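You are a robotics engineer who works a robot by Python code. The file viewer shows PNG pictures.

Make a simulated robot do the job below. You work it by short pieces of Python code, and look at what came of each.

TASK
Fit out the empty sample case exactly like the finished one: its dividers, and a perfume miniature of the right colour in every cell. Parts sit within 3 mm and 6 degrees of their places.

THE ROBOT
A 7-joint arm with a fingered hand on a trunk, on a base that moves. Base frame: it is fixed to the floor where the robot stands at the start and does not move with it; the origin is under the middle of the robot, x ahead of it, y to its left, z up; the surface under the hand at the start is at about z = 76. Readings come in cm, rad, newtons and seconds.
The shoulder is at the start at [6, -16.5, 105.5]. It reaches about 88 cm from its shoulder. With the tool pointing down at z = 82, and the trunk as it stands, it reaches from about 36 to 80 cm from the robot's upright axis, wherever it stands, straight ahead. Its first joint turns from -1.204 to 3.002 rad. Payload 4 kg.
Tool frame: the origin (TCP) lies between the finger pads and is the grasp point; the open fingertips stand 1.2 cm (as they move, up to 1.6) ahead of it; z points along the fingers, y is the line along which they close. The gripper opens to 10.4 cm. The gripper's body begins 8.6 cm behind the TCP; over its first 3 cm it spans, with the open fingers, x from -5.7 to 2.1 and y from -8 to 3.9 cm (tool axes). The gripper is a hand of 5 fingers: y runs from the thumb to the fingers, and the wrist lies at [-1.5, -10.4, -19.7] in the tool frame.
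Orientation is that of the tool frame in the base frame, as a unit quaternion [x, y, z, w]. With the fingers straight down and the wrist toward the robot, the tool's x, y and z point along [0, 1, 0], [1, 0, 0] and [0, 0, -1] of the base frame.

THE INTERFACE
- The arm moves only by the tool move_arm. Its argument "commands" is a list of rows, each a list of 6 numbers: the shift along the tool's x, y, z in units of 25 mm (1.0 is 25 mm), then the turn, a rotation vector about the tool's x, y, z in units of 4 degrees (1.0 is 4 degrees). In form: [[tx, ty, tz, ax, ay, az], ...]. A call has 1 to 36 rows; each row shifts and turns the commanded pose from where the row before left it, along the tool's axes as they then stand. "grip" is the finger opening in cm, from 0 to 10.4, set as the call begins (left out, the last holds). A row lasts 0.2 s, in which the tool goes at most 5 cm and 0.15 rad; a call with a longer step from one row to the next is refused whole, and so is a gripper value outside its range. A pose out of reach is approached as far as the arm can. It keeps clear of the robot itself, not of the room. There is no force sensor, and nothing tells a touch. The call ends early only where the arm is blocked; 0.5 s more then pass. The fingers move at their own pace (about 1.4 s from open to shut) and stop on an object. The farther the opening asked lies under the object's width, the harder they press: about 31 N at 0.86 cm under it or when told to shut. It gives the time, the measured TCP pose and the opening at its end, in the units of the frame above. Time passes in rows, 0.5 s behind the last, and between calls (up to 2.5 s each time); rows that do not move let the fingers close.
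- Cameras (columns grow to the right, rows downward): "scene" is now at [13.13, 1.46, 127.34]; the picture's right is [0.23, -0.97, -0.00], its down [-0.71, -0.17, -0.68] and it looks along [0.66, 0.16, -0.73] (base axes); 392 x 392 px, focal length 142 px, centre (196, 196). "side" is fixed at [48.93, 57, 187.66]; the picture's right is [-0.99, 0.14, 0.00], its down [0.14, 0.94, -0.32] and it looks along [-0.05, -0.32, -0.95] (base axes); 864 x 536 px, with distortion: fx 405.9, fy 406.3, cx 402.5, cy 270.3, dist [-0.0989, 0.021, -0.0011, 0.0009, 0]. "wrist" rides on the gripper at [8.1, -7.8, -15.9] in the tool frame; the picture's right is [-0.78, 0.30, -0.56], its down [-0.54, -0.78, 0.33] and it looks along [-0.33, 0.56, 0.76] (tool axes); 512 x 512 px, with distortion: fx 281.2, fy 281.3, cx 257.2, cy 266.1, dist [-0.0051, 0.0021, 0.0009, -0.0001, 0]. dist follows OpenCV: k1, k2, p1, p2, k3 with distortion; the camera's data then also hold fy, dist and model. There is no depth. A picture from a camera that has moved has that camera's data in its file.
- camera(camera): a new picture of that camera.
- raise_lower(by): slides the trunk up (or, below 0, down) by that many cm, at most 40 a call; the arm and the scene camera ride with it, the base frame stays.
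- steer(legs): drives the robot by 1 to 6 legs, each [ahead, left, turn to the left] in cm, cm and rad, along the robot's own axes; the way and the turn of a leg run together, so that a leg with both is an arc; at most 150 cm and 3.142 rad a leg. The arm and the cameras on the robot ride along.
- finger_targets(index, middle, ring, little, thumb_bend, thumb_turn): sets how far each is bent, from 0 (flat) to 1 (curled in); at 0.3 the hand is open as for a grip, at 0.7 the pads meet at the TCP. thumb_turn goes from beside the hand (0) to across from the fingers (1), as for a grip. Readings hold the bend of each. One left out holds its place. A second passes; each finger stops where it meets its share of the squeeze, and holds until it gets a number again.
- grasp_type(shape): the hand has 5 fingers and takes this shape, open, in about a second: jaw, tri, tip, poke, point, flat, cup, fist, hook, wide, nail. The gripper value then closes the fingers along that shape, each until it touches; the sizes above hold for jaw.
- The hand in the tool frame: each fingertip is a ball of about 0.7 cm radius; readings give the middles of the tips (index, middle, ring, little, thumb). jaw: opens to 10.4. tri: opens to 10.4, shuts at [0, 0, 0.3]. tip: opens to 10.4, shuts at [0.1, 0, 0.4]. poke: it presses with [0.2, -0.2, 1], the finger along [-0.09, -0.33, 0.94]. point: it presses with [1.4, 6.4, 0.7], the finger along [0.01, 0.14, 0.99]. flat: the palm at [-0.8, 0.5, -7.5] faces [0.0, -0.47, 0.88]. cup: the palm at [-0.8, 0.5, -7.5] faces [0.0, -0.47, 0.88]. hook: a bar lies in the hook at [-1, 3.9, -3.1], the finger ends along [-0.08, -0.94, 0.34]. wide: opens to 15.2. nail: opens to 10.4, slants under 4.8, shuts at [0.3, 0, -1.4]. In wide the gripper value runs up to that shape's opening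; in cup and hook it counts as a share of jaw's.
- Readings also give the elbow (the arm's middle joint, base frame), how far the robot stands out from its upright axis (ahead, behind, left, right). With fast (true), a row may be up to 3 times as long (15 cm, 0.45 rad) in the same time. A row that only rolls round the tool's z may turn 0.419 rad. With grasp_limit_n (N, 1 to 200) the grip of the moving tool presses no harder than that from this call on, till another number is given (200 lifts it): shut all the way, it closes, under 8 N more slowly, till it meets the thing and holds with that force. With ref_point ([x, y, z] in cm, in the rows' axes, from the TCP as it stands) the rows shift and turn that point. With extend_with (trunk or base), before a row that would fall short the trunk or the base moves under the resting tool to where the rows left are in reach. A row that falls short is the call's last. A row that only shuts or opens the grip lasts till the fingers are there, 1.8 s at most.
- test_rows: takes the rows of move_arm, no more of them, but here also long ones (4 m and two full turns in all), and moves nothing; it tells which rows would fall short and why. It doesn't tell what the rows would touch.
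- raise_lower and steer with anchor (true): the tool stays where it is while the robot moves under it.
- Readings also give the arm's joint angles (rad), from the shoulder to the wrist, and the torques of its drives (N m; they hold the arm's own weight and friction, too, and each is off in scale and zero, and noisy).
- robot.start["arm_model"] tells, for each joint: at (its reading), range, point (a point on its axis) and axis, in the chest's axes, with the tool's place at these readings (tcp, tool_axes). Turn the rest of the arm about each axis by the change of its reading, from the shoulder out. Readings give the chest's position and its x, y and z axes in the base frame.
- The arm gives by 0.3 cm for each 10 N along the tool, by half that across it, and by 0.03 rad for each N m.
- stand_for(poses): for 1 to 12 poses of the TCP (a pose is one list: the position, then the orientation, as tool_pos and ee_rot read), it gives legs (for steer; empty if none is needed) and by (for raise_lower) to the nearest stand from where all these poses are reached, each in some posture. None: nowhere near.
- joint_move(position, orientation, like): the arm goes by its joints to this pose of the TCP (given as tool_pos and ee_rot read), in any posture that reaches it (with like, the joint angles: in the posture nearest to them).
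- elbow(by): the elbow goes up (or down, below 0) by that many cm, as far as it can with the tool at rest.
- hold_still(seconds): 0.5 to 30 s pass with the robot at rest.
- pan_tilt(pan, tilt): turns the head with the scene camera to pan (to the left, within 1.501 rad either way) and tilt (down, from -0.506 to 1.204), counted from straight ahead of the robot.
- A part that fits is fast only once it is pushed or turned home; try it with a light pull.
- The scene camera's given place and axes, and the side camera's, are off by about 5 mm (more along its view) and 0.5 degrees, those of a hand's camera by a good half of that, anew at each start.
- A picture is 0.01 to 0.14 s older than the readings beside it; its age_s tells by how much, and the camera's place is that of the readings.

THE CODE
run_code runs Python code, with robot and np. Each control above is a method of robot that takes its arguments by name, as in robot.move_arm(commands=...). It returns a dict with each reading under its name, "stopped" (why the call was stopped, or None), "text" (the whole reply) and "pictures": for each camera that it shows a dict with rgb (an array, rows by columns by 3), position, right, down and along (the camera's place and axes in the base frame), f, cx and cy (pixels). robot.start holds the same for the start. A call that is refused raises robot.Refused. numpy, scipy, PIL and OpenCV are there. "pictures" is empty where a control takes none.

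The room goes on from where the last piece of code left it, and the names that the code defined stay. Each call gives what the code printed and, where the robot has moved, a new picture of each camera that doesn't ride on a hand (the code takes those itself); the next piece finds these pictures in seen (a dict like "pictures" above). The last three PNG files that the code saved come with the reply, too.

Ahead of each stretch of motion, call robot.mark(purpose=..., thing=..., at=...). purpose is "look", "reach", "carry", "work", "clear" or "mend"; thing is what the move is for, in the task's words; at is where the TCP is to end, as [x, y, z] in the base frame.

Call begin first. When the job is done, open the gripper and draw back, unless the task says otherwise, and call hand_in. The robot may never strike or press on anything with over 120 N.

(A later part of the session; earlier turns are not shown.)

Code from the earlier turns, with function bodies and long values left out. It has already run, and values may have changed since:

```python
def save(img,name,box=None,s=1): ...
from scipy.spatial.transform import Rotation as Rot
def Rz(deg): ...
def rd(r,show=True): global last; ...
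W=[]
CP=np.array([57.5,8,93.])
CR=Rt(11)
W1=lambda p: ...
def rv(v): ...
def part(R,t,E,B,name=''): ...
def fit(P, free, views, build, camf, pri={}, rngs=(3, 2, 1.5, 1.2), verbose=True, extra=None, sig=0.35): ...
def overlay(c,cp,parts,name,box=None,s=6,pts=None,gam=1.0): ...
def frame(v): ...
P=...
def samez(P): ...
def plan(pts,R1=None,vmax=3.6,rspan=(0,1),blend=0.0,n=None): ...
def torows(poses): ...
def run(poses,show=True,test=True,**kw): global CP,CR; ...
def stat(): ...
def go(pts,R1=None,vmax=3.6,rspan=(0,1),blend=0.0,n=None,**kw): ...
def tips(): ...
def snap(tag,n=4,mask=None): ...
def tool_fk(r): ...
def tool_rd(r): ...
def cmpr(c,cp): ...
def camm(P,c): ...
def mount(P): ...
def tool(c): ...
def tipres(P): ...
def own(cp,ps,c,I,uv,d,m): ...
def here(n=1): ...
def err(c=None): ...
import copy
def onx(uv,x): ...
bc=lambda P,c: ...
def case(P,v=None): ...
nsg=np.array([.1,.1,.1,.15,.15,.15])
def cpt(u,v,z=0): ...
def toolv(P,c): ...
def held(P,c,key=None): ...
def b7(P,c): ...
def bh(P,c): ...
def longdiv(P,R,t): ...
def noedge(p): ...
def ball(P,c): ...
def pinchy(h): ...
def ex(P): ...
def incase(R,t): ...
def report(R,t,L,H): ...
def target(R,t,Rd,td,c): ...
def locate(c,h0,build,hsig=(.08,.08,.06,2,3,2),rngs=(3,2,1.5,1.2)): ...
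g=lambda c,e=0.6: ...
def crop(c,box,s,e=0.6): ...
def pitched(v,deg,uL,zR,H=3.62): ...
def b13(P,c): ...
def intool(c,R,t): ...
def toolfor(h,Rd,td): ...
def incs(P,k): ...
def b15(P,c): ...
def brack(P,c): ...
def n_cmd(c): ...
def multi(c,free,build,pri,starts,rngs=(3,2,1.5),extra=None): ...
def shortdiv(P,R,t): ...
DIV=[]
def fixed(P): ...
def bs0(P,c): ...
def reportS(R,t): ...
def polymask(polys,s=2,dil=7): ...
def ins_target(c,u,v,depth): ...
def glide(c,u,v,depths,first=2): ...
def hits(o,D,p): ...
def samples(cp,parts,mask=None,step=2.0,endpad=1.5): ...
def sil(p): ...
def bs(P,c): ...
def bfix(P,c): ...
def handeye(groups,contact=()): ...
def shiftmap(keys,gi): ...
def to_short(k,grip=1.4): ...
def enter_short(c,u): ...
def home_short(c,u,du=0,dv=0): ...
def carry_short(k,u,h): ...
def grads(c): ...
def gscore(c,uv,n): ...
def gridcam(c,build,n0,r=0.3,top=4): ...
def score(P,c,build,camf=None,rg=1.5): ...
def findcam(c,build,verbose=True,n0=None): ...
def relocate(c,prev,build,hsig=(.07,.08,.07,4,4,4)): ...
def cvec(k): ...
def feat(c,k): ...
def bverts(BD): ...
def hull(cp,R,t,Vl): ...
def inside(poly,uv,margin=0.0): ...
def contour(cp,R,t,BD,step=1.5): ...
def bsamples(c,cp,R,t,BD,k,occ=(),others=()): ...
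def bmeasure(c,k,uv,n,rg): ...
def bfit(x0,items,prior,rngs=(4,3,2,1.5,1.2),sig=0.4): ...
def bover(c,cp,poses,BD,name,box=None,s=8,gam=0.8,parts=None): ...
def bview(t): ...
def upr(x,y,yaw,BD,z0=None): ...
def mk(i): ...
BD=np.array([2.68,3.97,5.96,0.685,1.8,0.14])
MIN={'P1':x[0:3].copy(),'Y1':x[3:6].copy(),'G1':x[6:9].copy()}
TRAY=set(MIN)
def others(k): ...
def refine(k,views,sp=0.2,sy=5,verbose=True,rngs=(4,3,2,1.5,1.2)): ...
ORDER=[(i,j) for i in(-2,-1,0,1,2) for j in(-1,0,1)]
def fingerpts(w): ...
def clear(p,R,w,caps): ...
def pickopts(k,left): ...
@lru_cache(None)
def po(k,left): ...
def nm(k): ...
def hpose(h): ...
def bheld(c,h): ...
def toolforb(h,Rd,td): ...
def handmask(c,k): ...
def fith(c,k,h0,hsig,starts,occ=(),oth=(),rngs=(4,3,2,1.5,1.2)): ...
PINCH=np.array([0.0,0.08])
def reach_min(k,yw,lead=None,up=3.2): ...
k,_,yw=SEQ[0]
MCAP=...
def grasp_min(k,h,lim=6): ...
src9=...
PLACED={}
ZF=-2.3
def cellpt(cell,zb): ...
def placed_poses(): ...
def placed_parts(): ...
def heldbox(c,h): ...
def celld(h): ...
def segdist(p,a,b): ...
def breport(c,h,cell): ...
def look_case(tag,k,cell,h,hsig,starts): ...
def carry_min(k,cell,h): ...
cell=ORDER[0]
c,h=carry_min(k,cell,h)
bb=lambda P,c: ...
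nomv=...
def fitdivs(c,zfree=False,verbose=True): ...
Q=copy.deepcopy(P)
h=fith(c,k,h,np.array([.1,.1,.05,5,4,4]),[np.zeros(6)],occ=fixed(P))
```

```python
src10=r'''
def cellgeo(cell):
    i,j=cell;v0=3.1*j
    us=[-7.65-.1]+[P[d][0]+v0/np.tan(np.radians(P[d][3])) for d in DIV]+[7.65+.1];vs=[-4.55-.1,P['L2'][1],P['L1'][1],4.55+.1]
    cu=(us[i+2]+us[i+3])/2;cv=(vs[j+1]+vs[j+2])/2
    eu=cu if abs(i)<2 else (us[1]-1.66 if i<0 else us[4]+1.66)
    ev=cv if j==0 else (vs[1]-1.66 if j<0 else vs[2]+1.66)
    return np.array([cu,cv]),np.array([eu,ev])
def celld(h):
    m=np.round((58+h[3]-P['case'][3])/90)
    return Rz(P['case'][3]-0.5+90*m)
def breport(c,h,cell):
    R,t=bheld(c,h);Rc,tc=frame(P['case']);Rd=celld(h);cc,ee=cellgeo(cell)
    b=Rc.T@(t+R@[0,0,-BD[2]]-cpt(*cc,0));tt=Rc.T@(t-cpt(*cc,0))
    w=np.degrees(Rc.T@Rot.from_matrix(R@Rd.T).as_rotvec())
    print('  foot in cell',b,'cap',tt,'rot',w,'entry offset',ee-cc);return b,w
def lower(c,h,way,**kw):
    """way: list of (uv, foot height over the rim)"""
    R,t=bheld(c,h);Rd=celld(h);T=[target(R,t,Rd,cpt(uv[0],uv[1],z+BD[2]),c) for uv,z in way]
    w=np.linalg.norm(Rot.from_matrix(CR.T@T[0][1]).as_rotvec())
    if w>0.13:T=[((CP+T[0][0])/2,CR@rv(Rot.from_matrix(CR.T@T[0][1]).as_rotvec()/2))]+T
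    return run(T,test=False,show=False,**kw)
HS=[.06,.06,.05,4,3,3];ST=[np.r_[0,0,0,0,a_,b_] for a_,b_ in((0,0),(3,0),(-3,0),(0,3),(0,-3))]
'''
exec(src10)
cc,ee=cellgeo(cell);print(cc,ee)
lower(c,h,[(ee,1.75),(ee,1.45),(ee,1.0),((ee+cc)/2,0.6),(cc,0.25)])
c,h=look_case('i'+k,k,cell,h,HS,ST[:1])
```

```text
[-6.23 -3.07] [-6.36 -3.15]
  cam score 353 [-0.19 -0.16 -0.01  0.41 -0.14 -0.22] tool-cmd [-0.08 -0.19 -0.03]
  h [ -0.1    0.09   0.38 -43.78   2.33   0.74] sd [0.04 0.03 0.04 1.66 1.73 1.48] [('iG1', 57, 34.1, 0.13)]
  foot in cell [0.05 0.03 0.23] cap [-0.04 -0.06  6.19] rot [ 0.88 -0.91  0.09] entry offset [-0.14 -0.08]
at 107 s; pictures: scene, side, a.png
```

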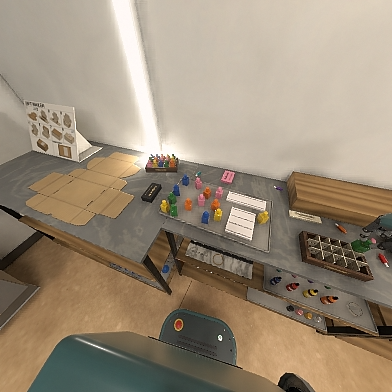

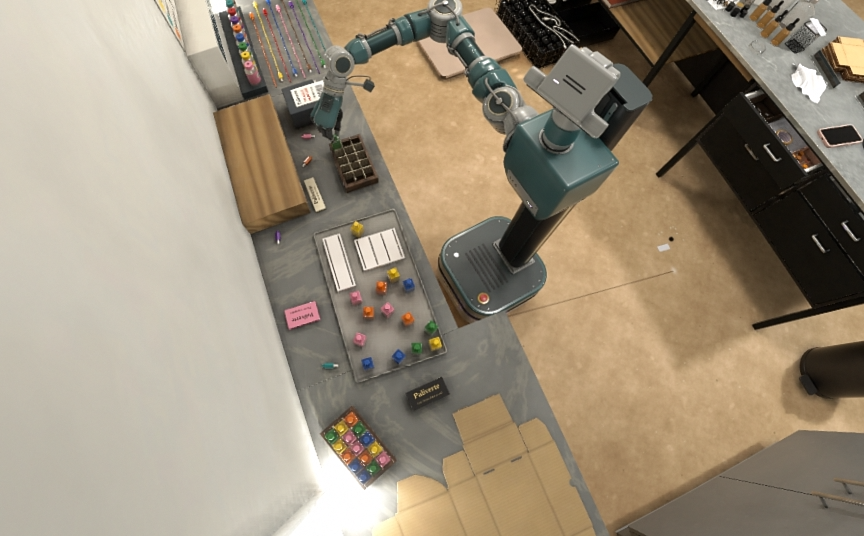

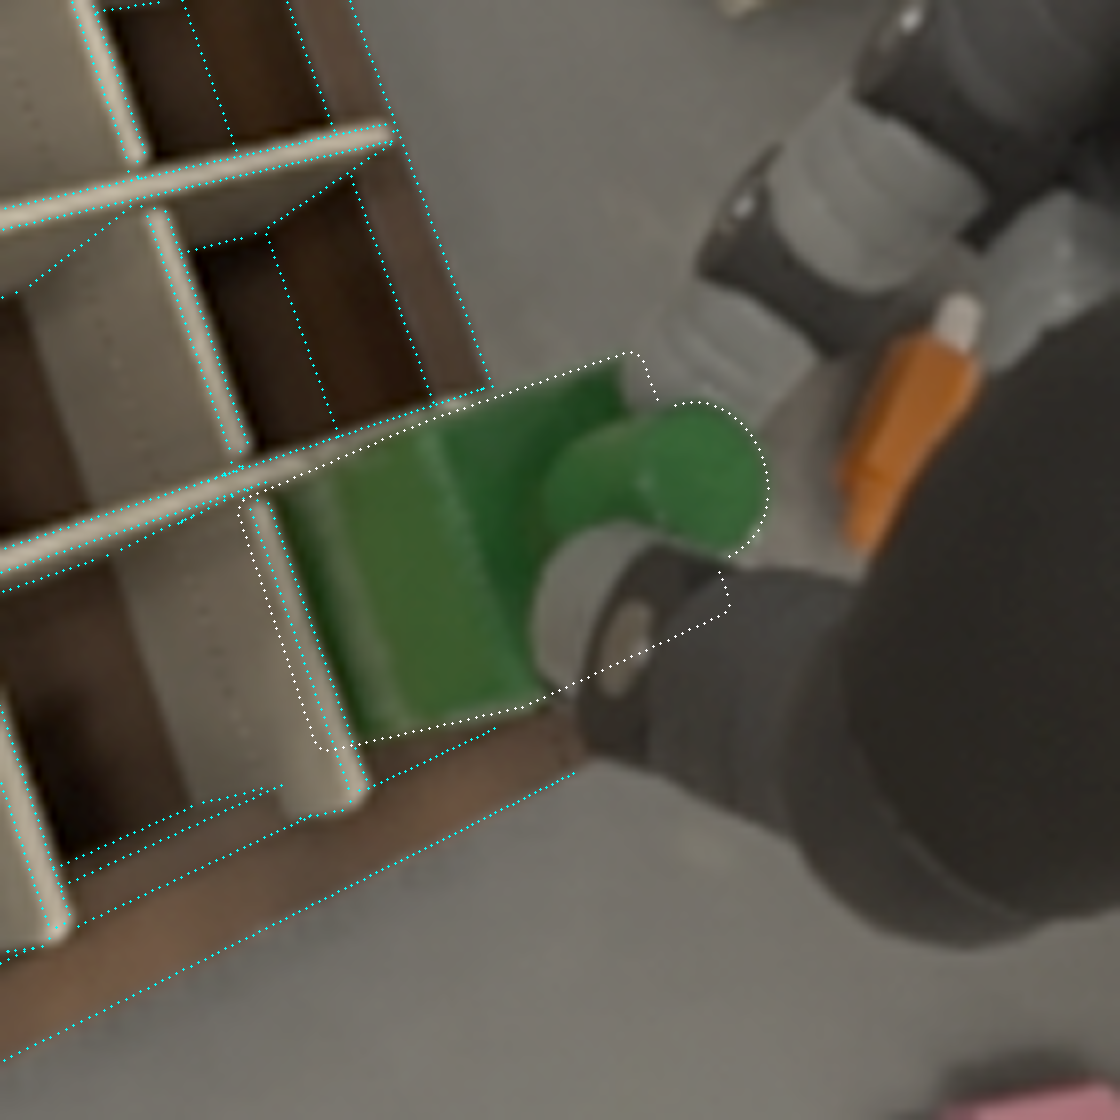

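```python
lower(c,h,[(cc,z) for z in (-0.2,-0.8,-1.5,-2.1,-2.38)])
c,h=look_case('jG1',k,cell,h,HS,ST[:1])
print(CP,h)
```

```text
cam score 304 [-0.26 -0.17 -0.18  0.43 -0.03 -0.42] tool-cmd [-0.4  -0.    1.21]
  h [ -0.13   0.06   0.37 -40.45  -1.97   4.34] sd [0.06 0.05 0.05 2.01 2.22 2.44] [('jG1', 40, 11.0, 0.28)]
  foot in cell [-0.32  0.2  -1.09] cap [0.2  0.3  4.84] rot [-0.79  5.01  2.56] entry offset [-0.14 -0.08]
[ 57.62 -23.68  82.7 ] [ -0.13   0.06   0.37 -40.45  -1.97   4.34]
at 108 s; pictures: scene, side, a.png
```

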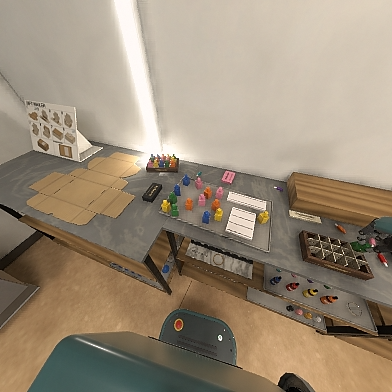

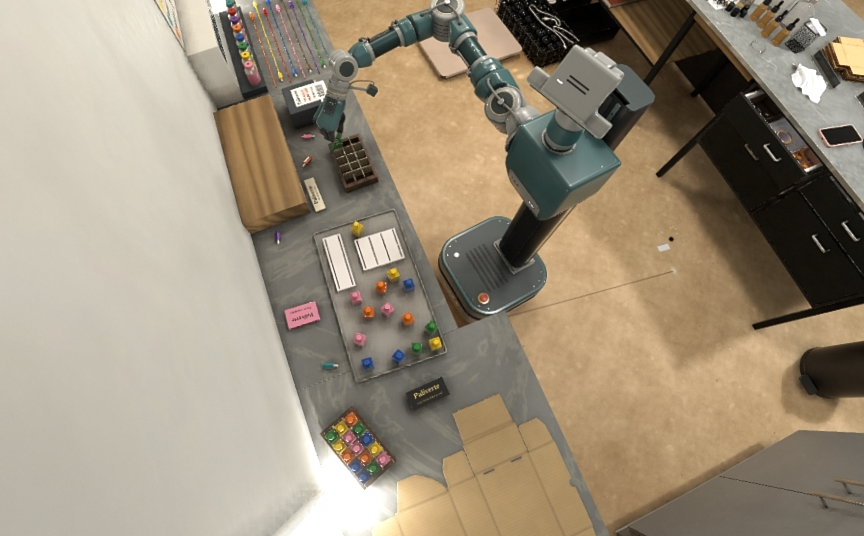

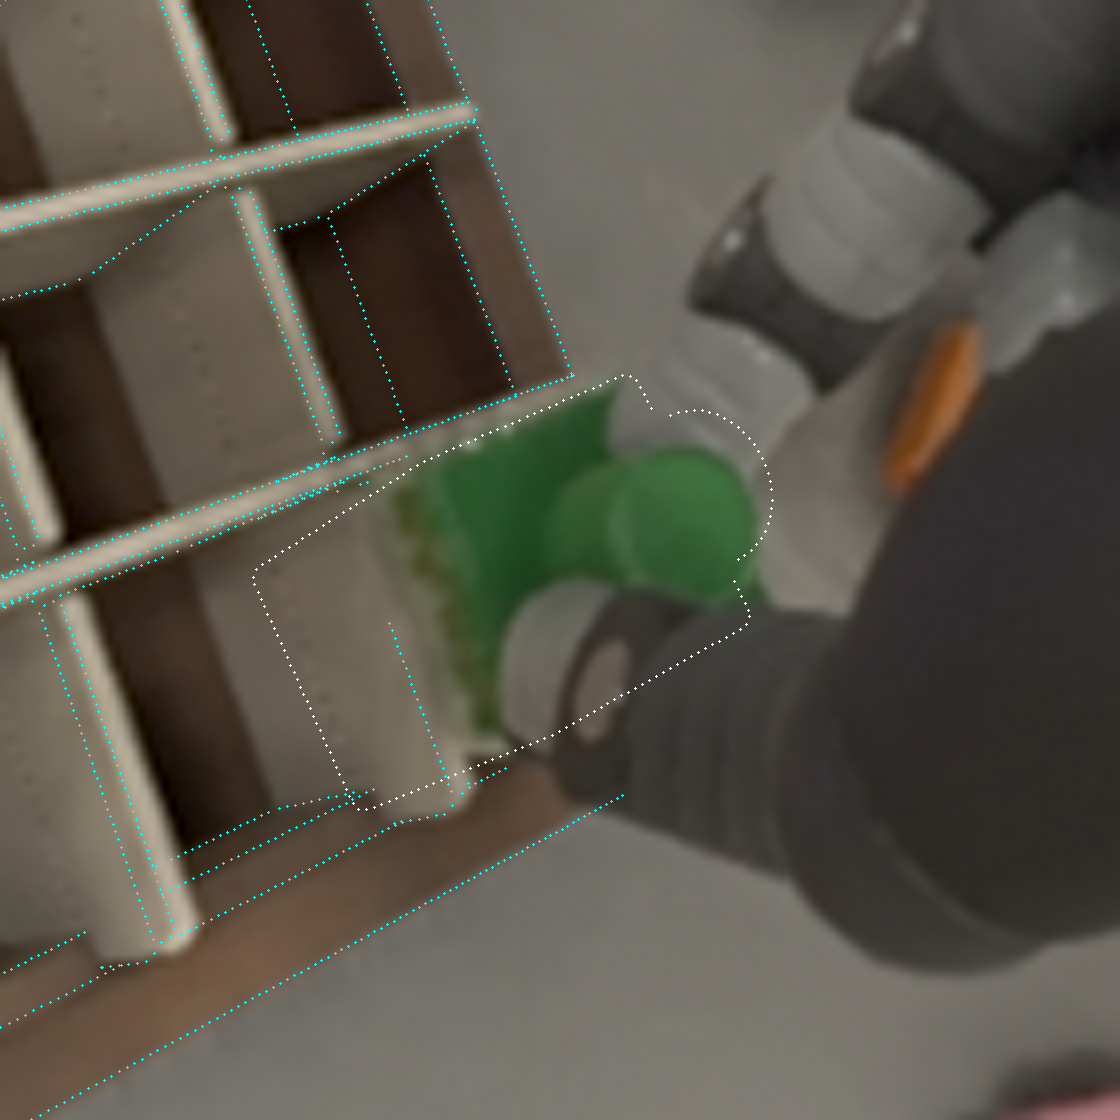

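```python
print(last['text'])
print(CP, c['tag'], [kk for kk in c.keys()])
from PIL import Image
Image.fromarray(c['rgb']).resize((1024,1024),Image.LANCZOS).save('b.png')
```

```text
time_s: 108.3
tool_pos: [57.6, -23.58, 83.9]
ee_rot: [0.298, 0.954, 0.004, 0.022]
opening: 1.18
shape: tip
bend: [0.72, 1.0, 1.0, 1.0, 0.67, 1.0]
fingertips: [[0.22, 0.47, 0.07], [-0.84, -0.2, -5.88], [-2.52, -0.52, -6.45], [-3.72, -0.54, -7.13], [0.06, -1.95, 0.4]]
joint angles: [0.977, 1.707, -1.108, 1.702, 2.061, -0.894, -0.801]
joint torques: [-1.51, 4.76, -0.6, -2.97, -2.03, 0.45, -0.51]
elbow: [21.8, -41.97, 107.97]
joints allow a turn about the tool's z of: [3.316, -2.443]
trunk travel left (down, up): [-55.0, 36.0]
robot x, y, heading: [0.25, 4.22, 0.353]
stands out: [49.2, 24.0, 24.0, 57.8]
chest position: [0.41, 3.81, 105.39]
chest axes: [[0.9396, 0.3423, 0.0025], [-0.3423, 0.9396, 0.0011], [-0.002, -0.0019, 1.0]]
head pan, tilt: [0.23, 0.822]
[ 57.62 -23.68  82.7 ] jG1 ['position', 'right', 'down', 'along', 'f', 'cx', 'cy', 'fy', 'dist', 'model', 'age_s', 'rgb', 'tag', 'rd', 'cmd', 'mask', 'h', 'gx', 'gy', 'f32', 'FG', 'bw']
at 108 s; pictures: b.png
```

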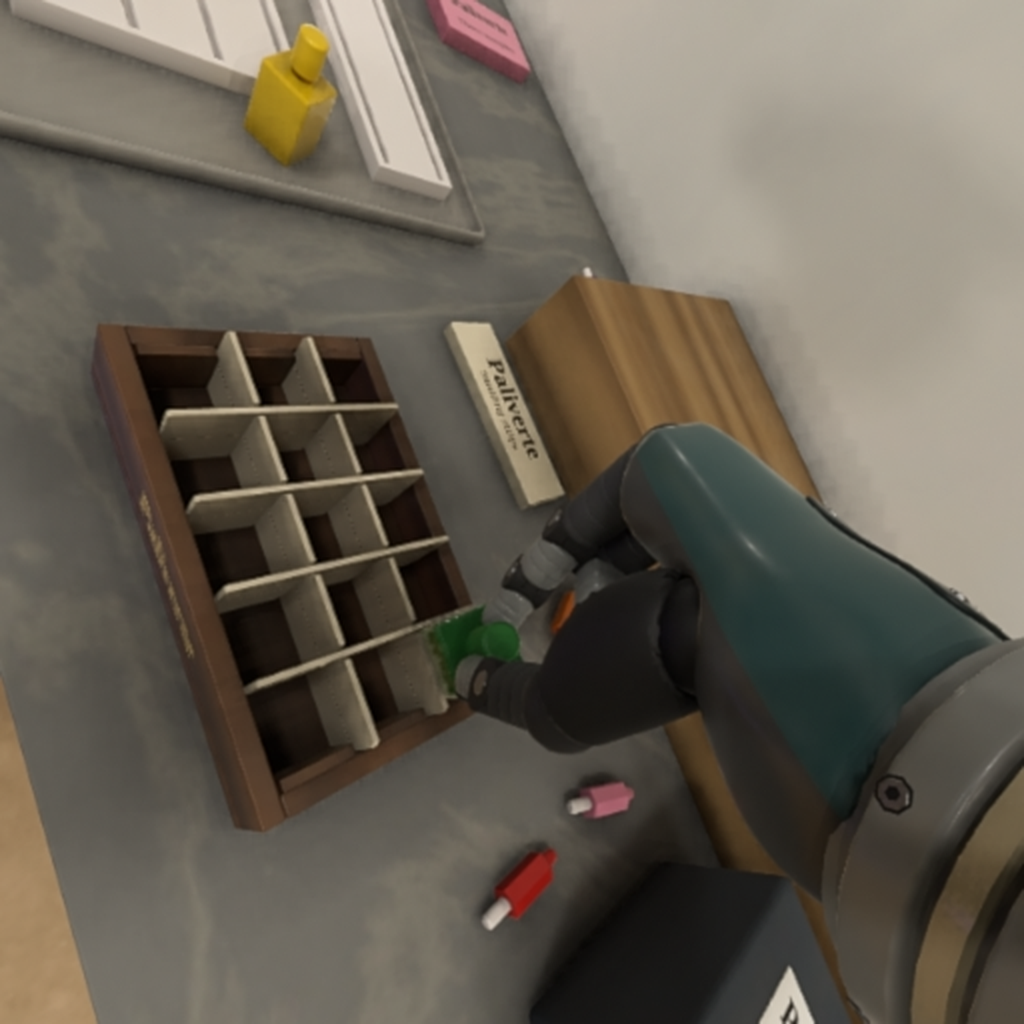

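```python
print(last.get('stopped'), last.keys())
r=robot.camera(camera='wrist');print(r['text'])
w=r['pictures']['wrist']
Image.fromarray(w['rgb'][260:400,170:310]).resize((1120,1120),Image.BICUBIC).save('a.png')
r2=robot.camera(camera='side');s_=r2['pictures']['side']
Image.fromarray(s_['rgb'][60:210,260:410]).resize((1050,1050),Image.BICUBIC).save('b.png')
r3=robot.camera(camera='scene');s_=r3['pictures']['scene']
Image.fromarray(s_['rgb'][190:300,282:392]).resize((990,990),Image.BICUBIC).save('c.png')
```

```text
None dict_keys(['stopped', 'text', 'time_s', 'tool_pos', 'ee_rot', 'opening', 'shape', 'bend', 'fingertips', 'joint angles', 'joint torques', 'elbow', "joints allow a turn about the tool's z of", 'trunk travel left (down, up)', 'robot x, y, heading', 'stands out', 'chest position', 'chest axes', 'head pan, tilt', 'pictures'])
taken
at 108 s; pictures: a.png, b.png, c.png
```

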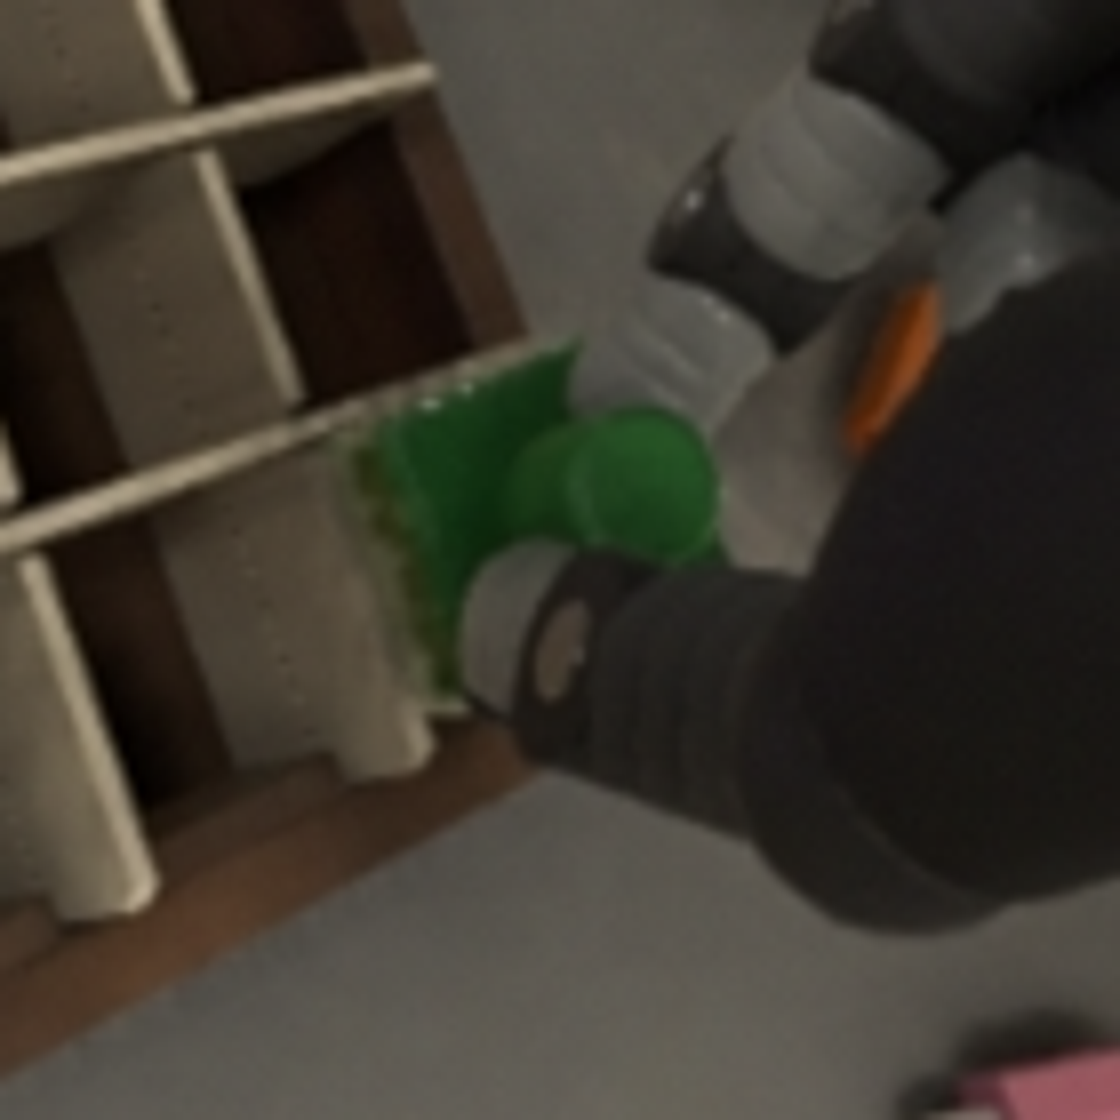

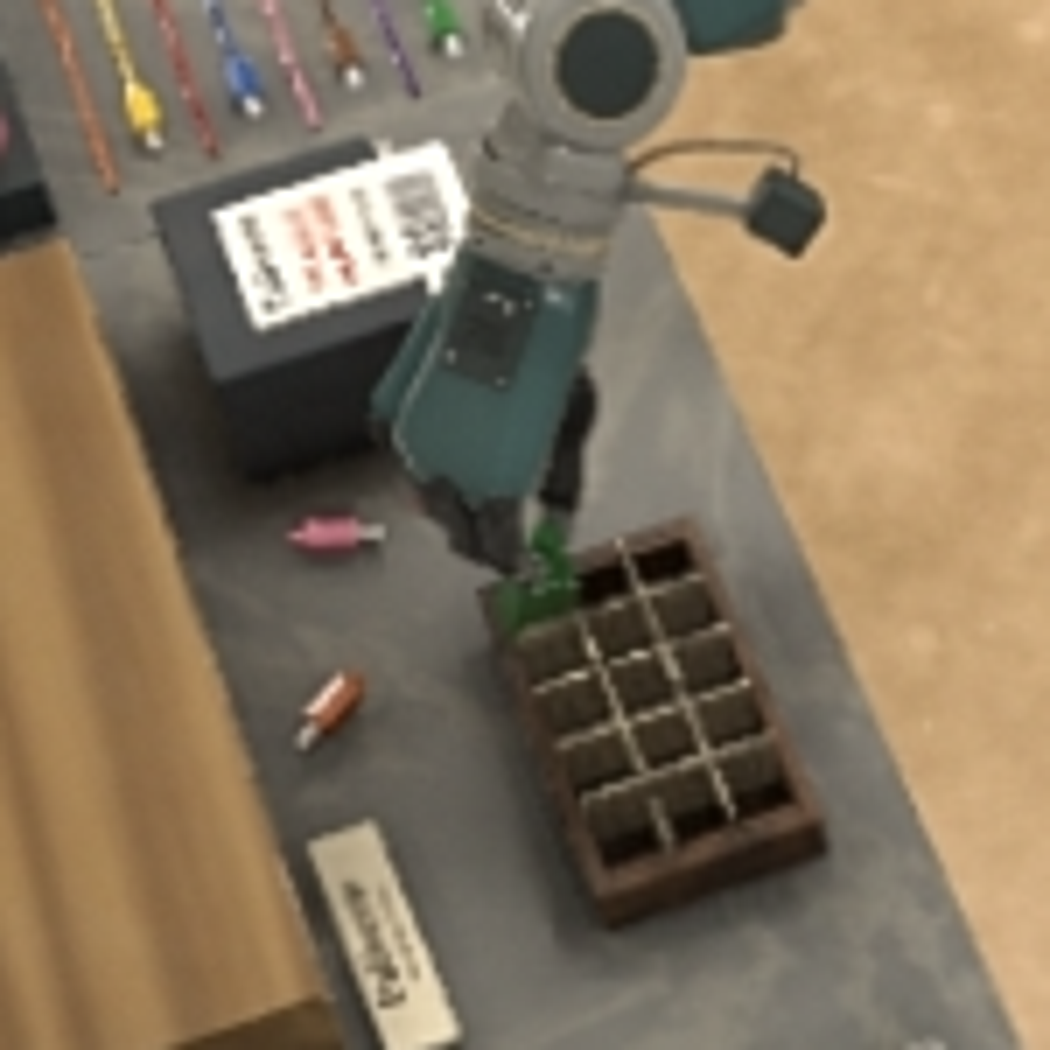

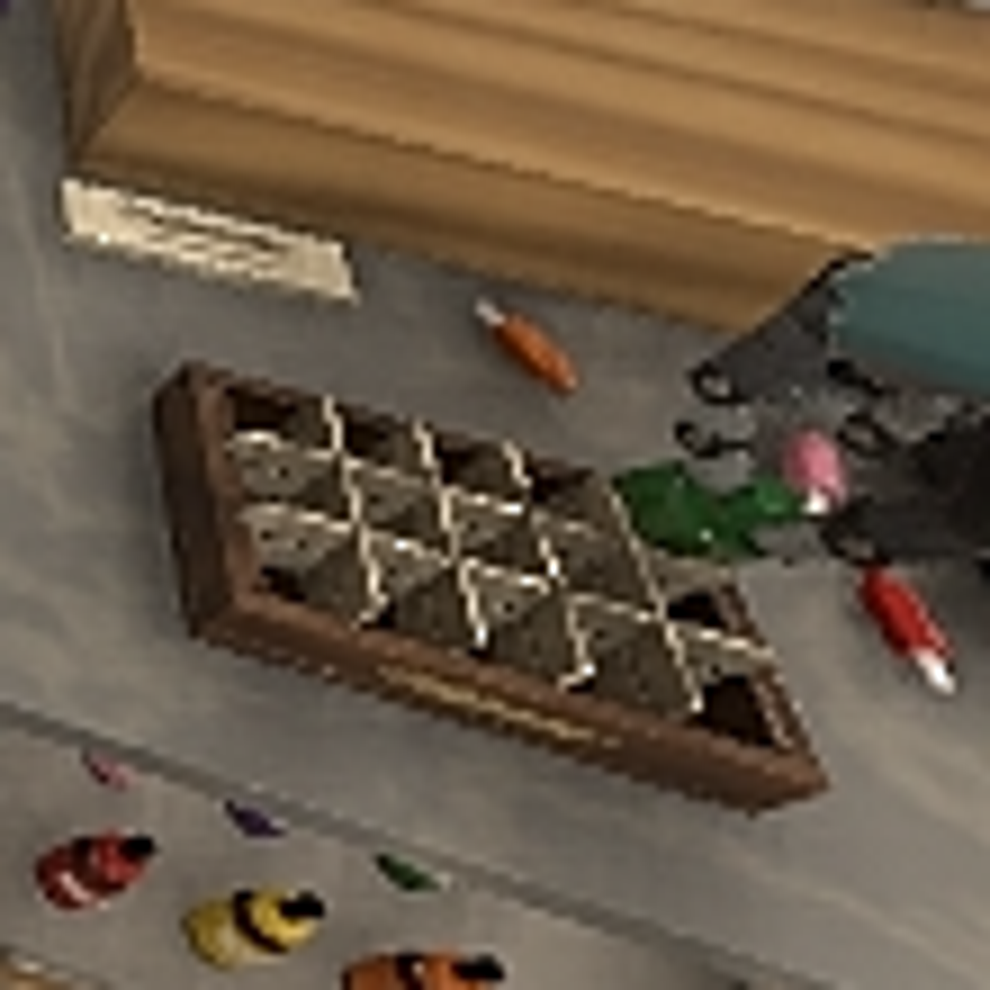

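```python
allv={v['tag']:v for v in W}
print(list(allv)[-8:])
for t in list(allv)[-5:]:
    v=allv[t];rd=v['rd']
    print(t,v['cmd'][0] if isinstance(v['cmd'],tuple) else v['cmd'])
    for kk in ['tool_pos','ee_rot','opening','fingertips','joint torques','joint angles','bend']:
        print('   ',kk,rd[kk] if kk!='fingertips' else [rd[kk][0],rd[kk][4]])
v=allv.get('iG1')
if v is not None:
    Image.fromarray(v['rgb'][260:400,170:310]).resize((1120,1120),Image.BICUBIC).save('a.png')
from scipy.spatial.transform import Rotation as Ro
print(Ro.from_matrix(CR).as_quat(), np.degrees((Ro.from_matrix(CR).inv()*Ro.from_quat(last['ee_rot'])).as_rotvec()))
```

```text
['hS1', 'hS1b', 'hS1c', 'gG1', 'cG1', 'hG1', 'iG1', 'jG1']
gG1 [47.18  3.32 82.28]
    tool_pos [47.11, 3.32, 82.31]
    ee_rot [0.542, 0.84, 0.001, -0.001]
    opening 2.12
    fingertips [[0.09, 1.8, 0.36], [0.0, -1.95, 0.32]]
    joint torques [8.72, 4.58, 5.67, 1.24, -0.68, 0.52, 0.01]
    joint angles [0.995, 1.178, -1.077, 2.412, 0.82, -1.395, 1.108]
    bend [0.6, 0.93, 0.95, 0.96, 0.62, 1.0]
cG1 [47.15  3.4  82.28]
    tool_pos [47.18, 3.38, 82.16]
    ee_rot [0.542, 0.84, 0.001, -0.001]
    opening 1.06
    fingertips [[0.01, 1.08, 0.41], [0.05, -1.31, 0.34]]
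    joint torques [9.62, 3.7, 5.71, 0.94, -0.64, 0.4, 0.02]
    joint angles [0.995, 1.173, -1.077, 2.409, 0.819, -1.396, 1.108]
    bend [0.67, 0.97, 0.99, 1.0, 0.65, 1.0]
hG1 [ 57.52 -23.83  86.96]
    tool_pos [57.56, -23.87, 86.92]
    ee_rot [0.293, 0.956, 0.003, 0.002]
    opening 1.06
    fingertips [[0.01, 1.08, 0.41], [0.05, -1.31, 0.34]]
    joint torques [5.6, 8.45, 7.54, -0.63, 0.33, 0.61, 0.03]
    joint angles [1.021, 1.7, -1.047, 1.677, 2.061, -1.031, -0.761]
    bend [0.67, 1.0, 1.0, 1.0, 0.65, 1.0]
iG1 [ 57.68 -23.7   85.3 ]
    tool_pos [57.79, -23.64, 85.24]
    ee_rot [0.292, 0.956, 0.0, 0.01]
    opening 0.9
    fingertips [[0.01, 1.08, 0.41], [0.08, -1.37, 0.27]]
    joint torques [5.61, 9.1, 7.54, -1.16, 0.45, 0.76, -0.03]
    joint angles [1.0, 1.696, -1.075, 1.686, 2.053, -0.974, -0.778]
    bend [0.67, 1.0, 1.0, 1.0, 0.66, 1.0]
jG1 [ 57.62 -23.68  82.7 ]
    tool_pos [57.6, -23.58, 83.9]
    ee_rot [0.298, 0.954, 0.004, 0.022]
    opening 1.18
    fingertips [[0.22, 0.47, 0.07], [0.06, -1.95, 0.4]]
    joint torques [-1.51, 4.76, -0.6, -2.97, -2.03, 0.45, -0.51]
    joint angles [0.977, 1.707, -1.108, 1.702, 2.061, -0.894, -0.801]
    bend [0.72, 1.0, 1.0, 1.0, 0.67, 1.0]
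[ 0.3   0.96 -0.    0.02] [-0.77  0.02  0.32]
at 108 s; pictures: a.png
```

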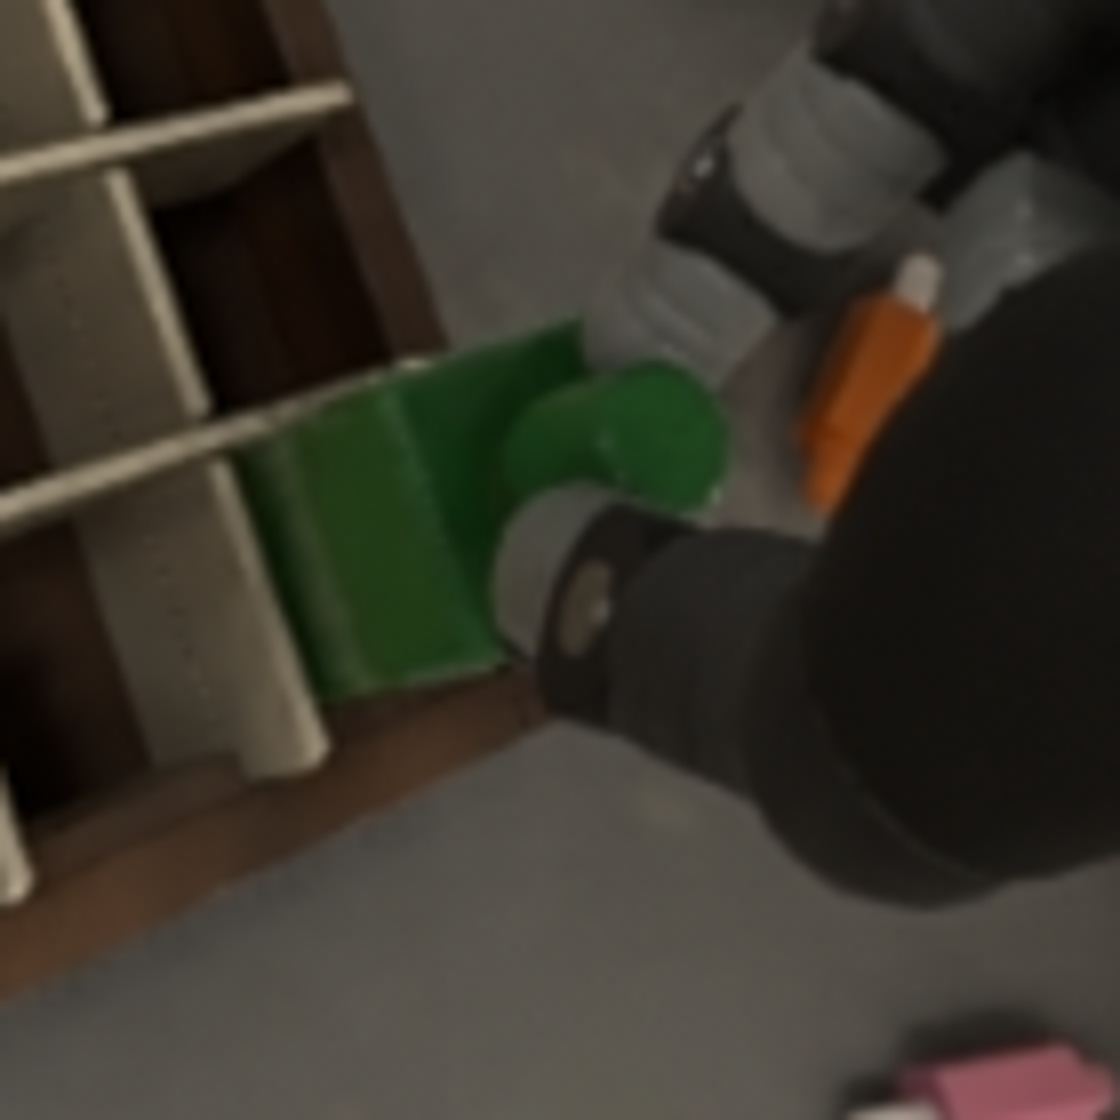

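```python
am=robot.start['arm_model'];print(am)
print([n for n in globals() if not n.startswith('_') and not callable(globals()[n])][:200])
```

```text
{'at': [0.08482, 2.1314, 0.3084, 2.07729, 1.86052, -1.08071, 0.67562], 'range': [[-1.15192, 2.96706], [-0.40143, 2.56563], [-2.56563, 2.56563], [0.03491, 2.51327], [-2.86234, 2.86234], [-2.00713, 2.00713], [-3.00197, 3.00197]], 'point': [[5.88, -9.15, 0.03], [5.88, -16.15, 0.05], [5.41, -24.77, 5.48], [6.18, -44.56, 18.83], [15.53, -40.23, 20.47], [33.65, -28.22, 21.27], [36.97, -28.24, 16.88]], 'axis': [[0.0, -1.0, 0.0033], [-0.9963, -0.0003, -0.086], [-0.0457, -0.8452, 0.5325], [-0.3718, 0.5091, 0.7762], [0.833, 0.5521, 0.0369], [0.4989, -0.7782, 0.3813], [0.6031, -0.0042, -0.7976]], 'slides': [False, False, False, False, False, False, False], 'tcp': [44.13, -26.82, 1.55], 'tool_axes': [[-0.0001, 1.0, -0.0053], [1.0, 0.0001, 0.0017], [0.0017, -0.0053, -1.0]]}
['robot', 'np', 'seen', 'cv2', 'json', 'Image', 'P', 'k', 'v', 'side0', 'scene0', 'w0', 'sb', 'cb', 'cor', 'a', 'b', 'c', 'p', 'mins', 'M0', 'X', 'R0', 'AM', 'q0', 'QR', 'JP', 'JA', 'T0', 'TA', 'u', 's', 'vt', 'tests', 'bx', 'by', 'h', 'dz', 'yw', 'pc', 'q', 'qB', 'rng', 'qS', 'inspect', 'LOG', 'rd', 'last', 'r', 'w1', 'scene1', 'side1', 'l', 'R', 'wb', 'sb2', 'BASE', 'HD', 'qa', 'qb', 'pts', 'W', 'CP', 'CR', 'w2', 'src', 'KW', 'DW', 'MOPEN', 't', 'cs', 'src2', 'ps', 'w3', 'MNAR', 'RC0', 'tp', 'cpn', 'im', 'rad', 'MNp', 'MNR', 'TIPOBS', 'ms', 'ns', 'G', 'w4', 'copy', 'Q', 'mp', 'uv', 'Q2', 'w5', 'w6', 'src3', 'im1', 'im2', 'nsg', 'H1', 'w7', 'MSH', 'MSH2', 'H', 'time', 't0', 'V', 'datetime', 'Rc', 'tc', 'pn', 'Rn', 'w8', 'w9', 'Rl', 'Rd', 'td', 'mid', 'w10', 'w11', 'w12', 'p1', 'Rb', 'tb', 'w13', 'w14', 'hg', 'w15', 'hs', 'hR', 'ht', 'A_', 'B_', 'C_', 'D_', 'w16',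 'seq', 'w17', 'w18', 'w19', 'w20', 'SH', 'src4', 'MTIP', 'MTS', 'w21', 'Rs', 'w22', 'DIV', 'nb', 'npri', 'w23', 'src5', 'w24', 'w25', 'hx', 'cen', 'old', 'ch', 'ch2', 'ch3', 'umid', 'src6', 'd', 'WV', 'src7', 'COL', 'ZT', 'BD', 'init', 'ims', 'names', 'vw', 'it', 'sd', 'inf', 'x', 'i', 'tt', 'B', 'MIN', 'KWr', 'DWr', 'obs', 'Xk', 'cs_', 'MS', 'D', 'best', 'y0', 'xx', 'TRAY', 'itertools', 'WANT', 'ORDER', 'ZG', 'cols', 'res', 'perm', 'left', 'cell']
at 108 s; pictures: none, as the robot has not moved
```

```python
def jac(rd):
    qq=np.array(rd['joint angles'])-np.array(am['at'])
    Rr=np.eye(3);tr=np.zeros(3);Ps=[];As=[]
    for i_ in range(7):
        p_=Rr@np.array(am['point'][i_])+tr;a_=Rr@np.array(am['axis'][i_]);a_/=np.linalg.norm(a_)
        Ps.append(p_);As.append(a_)
        Ri=Ro.from_rotvec(a_*qq[i_]).as_matrix()
        Rr=Ri@Rr;tr=Ri@(tr-p_)+p_
    tcp=Rr@np.array(am['tcp'])+tr
    C=np.array(rd['chest axes']).T;c0=np.array(rd['chest position'])
    Ps=[C@p_+c0 for p_ in Ps];As=[C@a_ for a_ in As];tcp=C@tcp+c0
    J=np.array([np.r_[np.cross(a_,(tcp-p_)/100),a_] for p_,a_ in zip(Ps,As)])
    return J,tcp,Ps
def wrench(rd,rd0):
    J,tcp,Ps=jac(rd)
    dt=np.array(rd['joint torques'])-np.array(rd0['joint torques'])
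    F3=np.linalg.lstsq(J[:,:3],-dt,rcond=None)[0]
    F6=np.linalg.lstsq(J,-dt,rcond=None)[0]
    return F3,(J[:,:3]@F3+dt),F6
np.set_printoptions(precision=2,suppress=True)
print(wrench(allv['jG1']['rd'],allv['iG1']['rd']))
print(wrench(allv['jG1']['rd'],allv['hG1']['rd']))
print(wrench(allv['iG1']['rd'],allv['hG1']['rd']))
print(jac(last)[1:])
print(DIV, {kk:P[kk] for kk in P if not kk.startswith('n_')})
```

```text
(array([-9.06,  0.75, 23.98]), array([ 0.33, -0.16, -0.14, -0.09, -0.25, -0.4 , -0.07]), array([-10.94,   0.84,  22.91,   0.36,  -0.68,  -0.33]))
(array([-9.19,  1.89, 23.69]), array([ 0.29, -0.11, -0.19, -0.15,  0.06, -0.26, -0.09]), array([-10.4 ,   3.02,  23.3 ,  -0.29,  -0.41,  -0.47]))
(array([-0.15,  1.15, -0.29]), array([-0.05,  0.06, -0.06, -0.07,  0.32,  0.14, -0.02]), array([ 0.58,  2.14,  0.44, -0.64,  0.27, -0.12]))
(array([ 57.41, -23.32,  84.21]), [array([  9.07,  -2.77, 105.42]), array([ 11.47,  -9.35, 105.44]), array([ 13.84, -19.24, 106.23]), array([ 21.33, -41.86, 107.83]), array([ 31.55, -40.17, 106.61]), array([ 51.75, -32.61, 103.76]), array([ 53.84, -29.92,  99.44])])
['D1', 'D2', 'D3', 'D4'] {'LD': array([16.  ,  0.2 ,  3.66,  0.25,  1.85]), 'SD': array([8.92, 0.2 , 3.6 , 0.25, 1.85]), 'pitch': array([3.1, 3.1]), 'Lf': array([59.03, 13.91, 80.35, 10.05, -2.14,  0.  ]), 'Lb': array([62.96, 14.6 , 80.35, 10.08, -7.64,  0.  ]), 'S4': array([54.22, 13.07, 80.36, 10.01]), 'S3': array([50.6 , 12.44, 80.34, 10.01]), 'S2': array([46.97, 11.78, 80.35, 10.13]), 'S1': array([43.33, 11.12, 80.35, 10.08]), 'RL': array([61.04, 14.27, 77.85, 10.16]), 'RLd': array([17.05,  5.47,  1.15]), 'RS': array([48.78, 12.06, 77.84, 10.13]), 'RSd': array([10.07, 12.53,  1.15]), 'c_w1': array([ 0.07, -0.02, -0.01, -0.22, -0.25, -0.09]), 'c_w2': array([-0.04, -0.03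,  0.01,  0.  , -0.2 ,  0.07]), 'c_w3': array([-0.02,  0.05, -0.  , -0.07,  0.09, -0.07]), 'mc': array([-0.01,  0.03, -0.64, -0.21,  0.8 ,  0.26]), 'case': array([ 53.05, -18.49,  79.46,  12.59]), 'CD': array([17.7 , 10.7 ,  3.07, 15.3 ,  9.1 ,  2.29,  0.4 ,  0.26,  0.  ]), 'h_w6': array([ 0.14,  0.19,  0.55, -0.53,  4.13,  2.59]), 'h_w7': array([ 0.15,  0.13,  0.56,  1.81,  5.32, -0.84]), 'h_w5': array([ 0.1 ,  0.18,  0.55,  0.09,  2.96, -0.64]), 'Lb2': array([63.13, 14.65, 80.35, 10.  , -0.99,  0.  ]), 'h_w8': array([ 0.14,  0.13,  0.57,  1.9 ,  5.22, -0.79]), 'h_w9': array([0.16, 0.25, 0.55, 3.46, 6.27, 4.46]), 'h_w10': array([0.17, 0.22, 0.56, 3.53, 6.67, 2.92]), 'h_w11': array([0.2 , 0.21, 0.56, 3.33, 7.98, 2.33]), 'h_w12': array([0.22, 0.2 , 0.57, 3.22, 7.71, 1.9 ]), 'L1': array([ 0.03,  1.61,  1.34, -0.05, -0.04, -0.07]), 'h_w15': array([ 0.15,  0.06,  0.49, -1.52,  3.73,  1.58]), 'h_w16': array([ 0.16,  0.05,  0.49, -1.6 ,  3.8 ,  1.49]), 'h_w17': array([ 0.1 ,  0.02,  0.45, -1.64,  1.26,  0.24]), 'h_w18': array([ 0.17,  0.02,  0.54, -1.66,  3.69,  1.48]), 'L2': array([-0.02, -1.49,  1.32,  0.  , -0.51,  0.  ]), 'h_w22': array([ 0.25,  0.16,  0.51,  4.66,  7.05, -0.27]), 'h_w23': array([ 0.19,  0.16,  0.49,  9.37,  5.1 , -1.65]), 'h_w24': array([ 0.21,  0.18,  0.5 ,  9.17,  4.99, -1.76]), 'h_w25': array([ 0.24,  0.16,  0.52,  8.9 ,  5.27, -2.84]), 'D1': array([-4.67,  0.01,  1.32, 89.34,  0.  ,  0.  ]), 'h_hS3': array([ 0.18,  0.22,  0.53,  6.33,  5.45, -2.12]), 'h_hS3b': array([ 0.18,  0.25,  0.52,  5.55,  5.54, -2.44]), 'h_hS3bc': array([ 0.19,  0.26,  0.53,  5.94,  5.67, -2.4 ]), 'D2': array([-1.57,  0.01,  1.32, 88.81,  0.  ,  0.  ]), 'h_hS2': array([ 0.03,  0.15,  0.65,  6.25,  3.65, -1.45]), 'h_hS2b': array([ 0.01,  0.18,  0.64,  5.12,  3.64, -1.93]), 'h_hS2bc':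 array([ 0.03,  0.18,  0.65,  3.63,  4.1 , -0.37]), 'D3': array([ 1.53, -0.  ,  1.32, 88.67,  0.  ,  0.  ]), 'h_hS1': array([-0.13,  0.26,  0.63,  7.42,  5.31, -0.58]), 'h_hS1b': array([-0.12,  0.29,  0.63,  5.59,  5.75, -0.34]), 'h_hS1c': array([-0.27,  0.26,  0.56,  4.73,  2.96,  1.44]), 'D4': array([ 4.62, -0.01,  1.32, 88.8 ,  0.  ,  0.  ]), 'sc': array([-0.  , -0.07,  0.52,  0.23,  0.32, -0.39])}
at 108 s; pictures: none, as the robot has not moved
```

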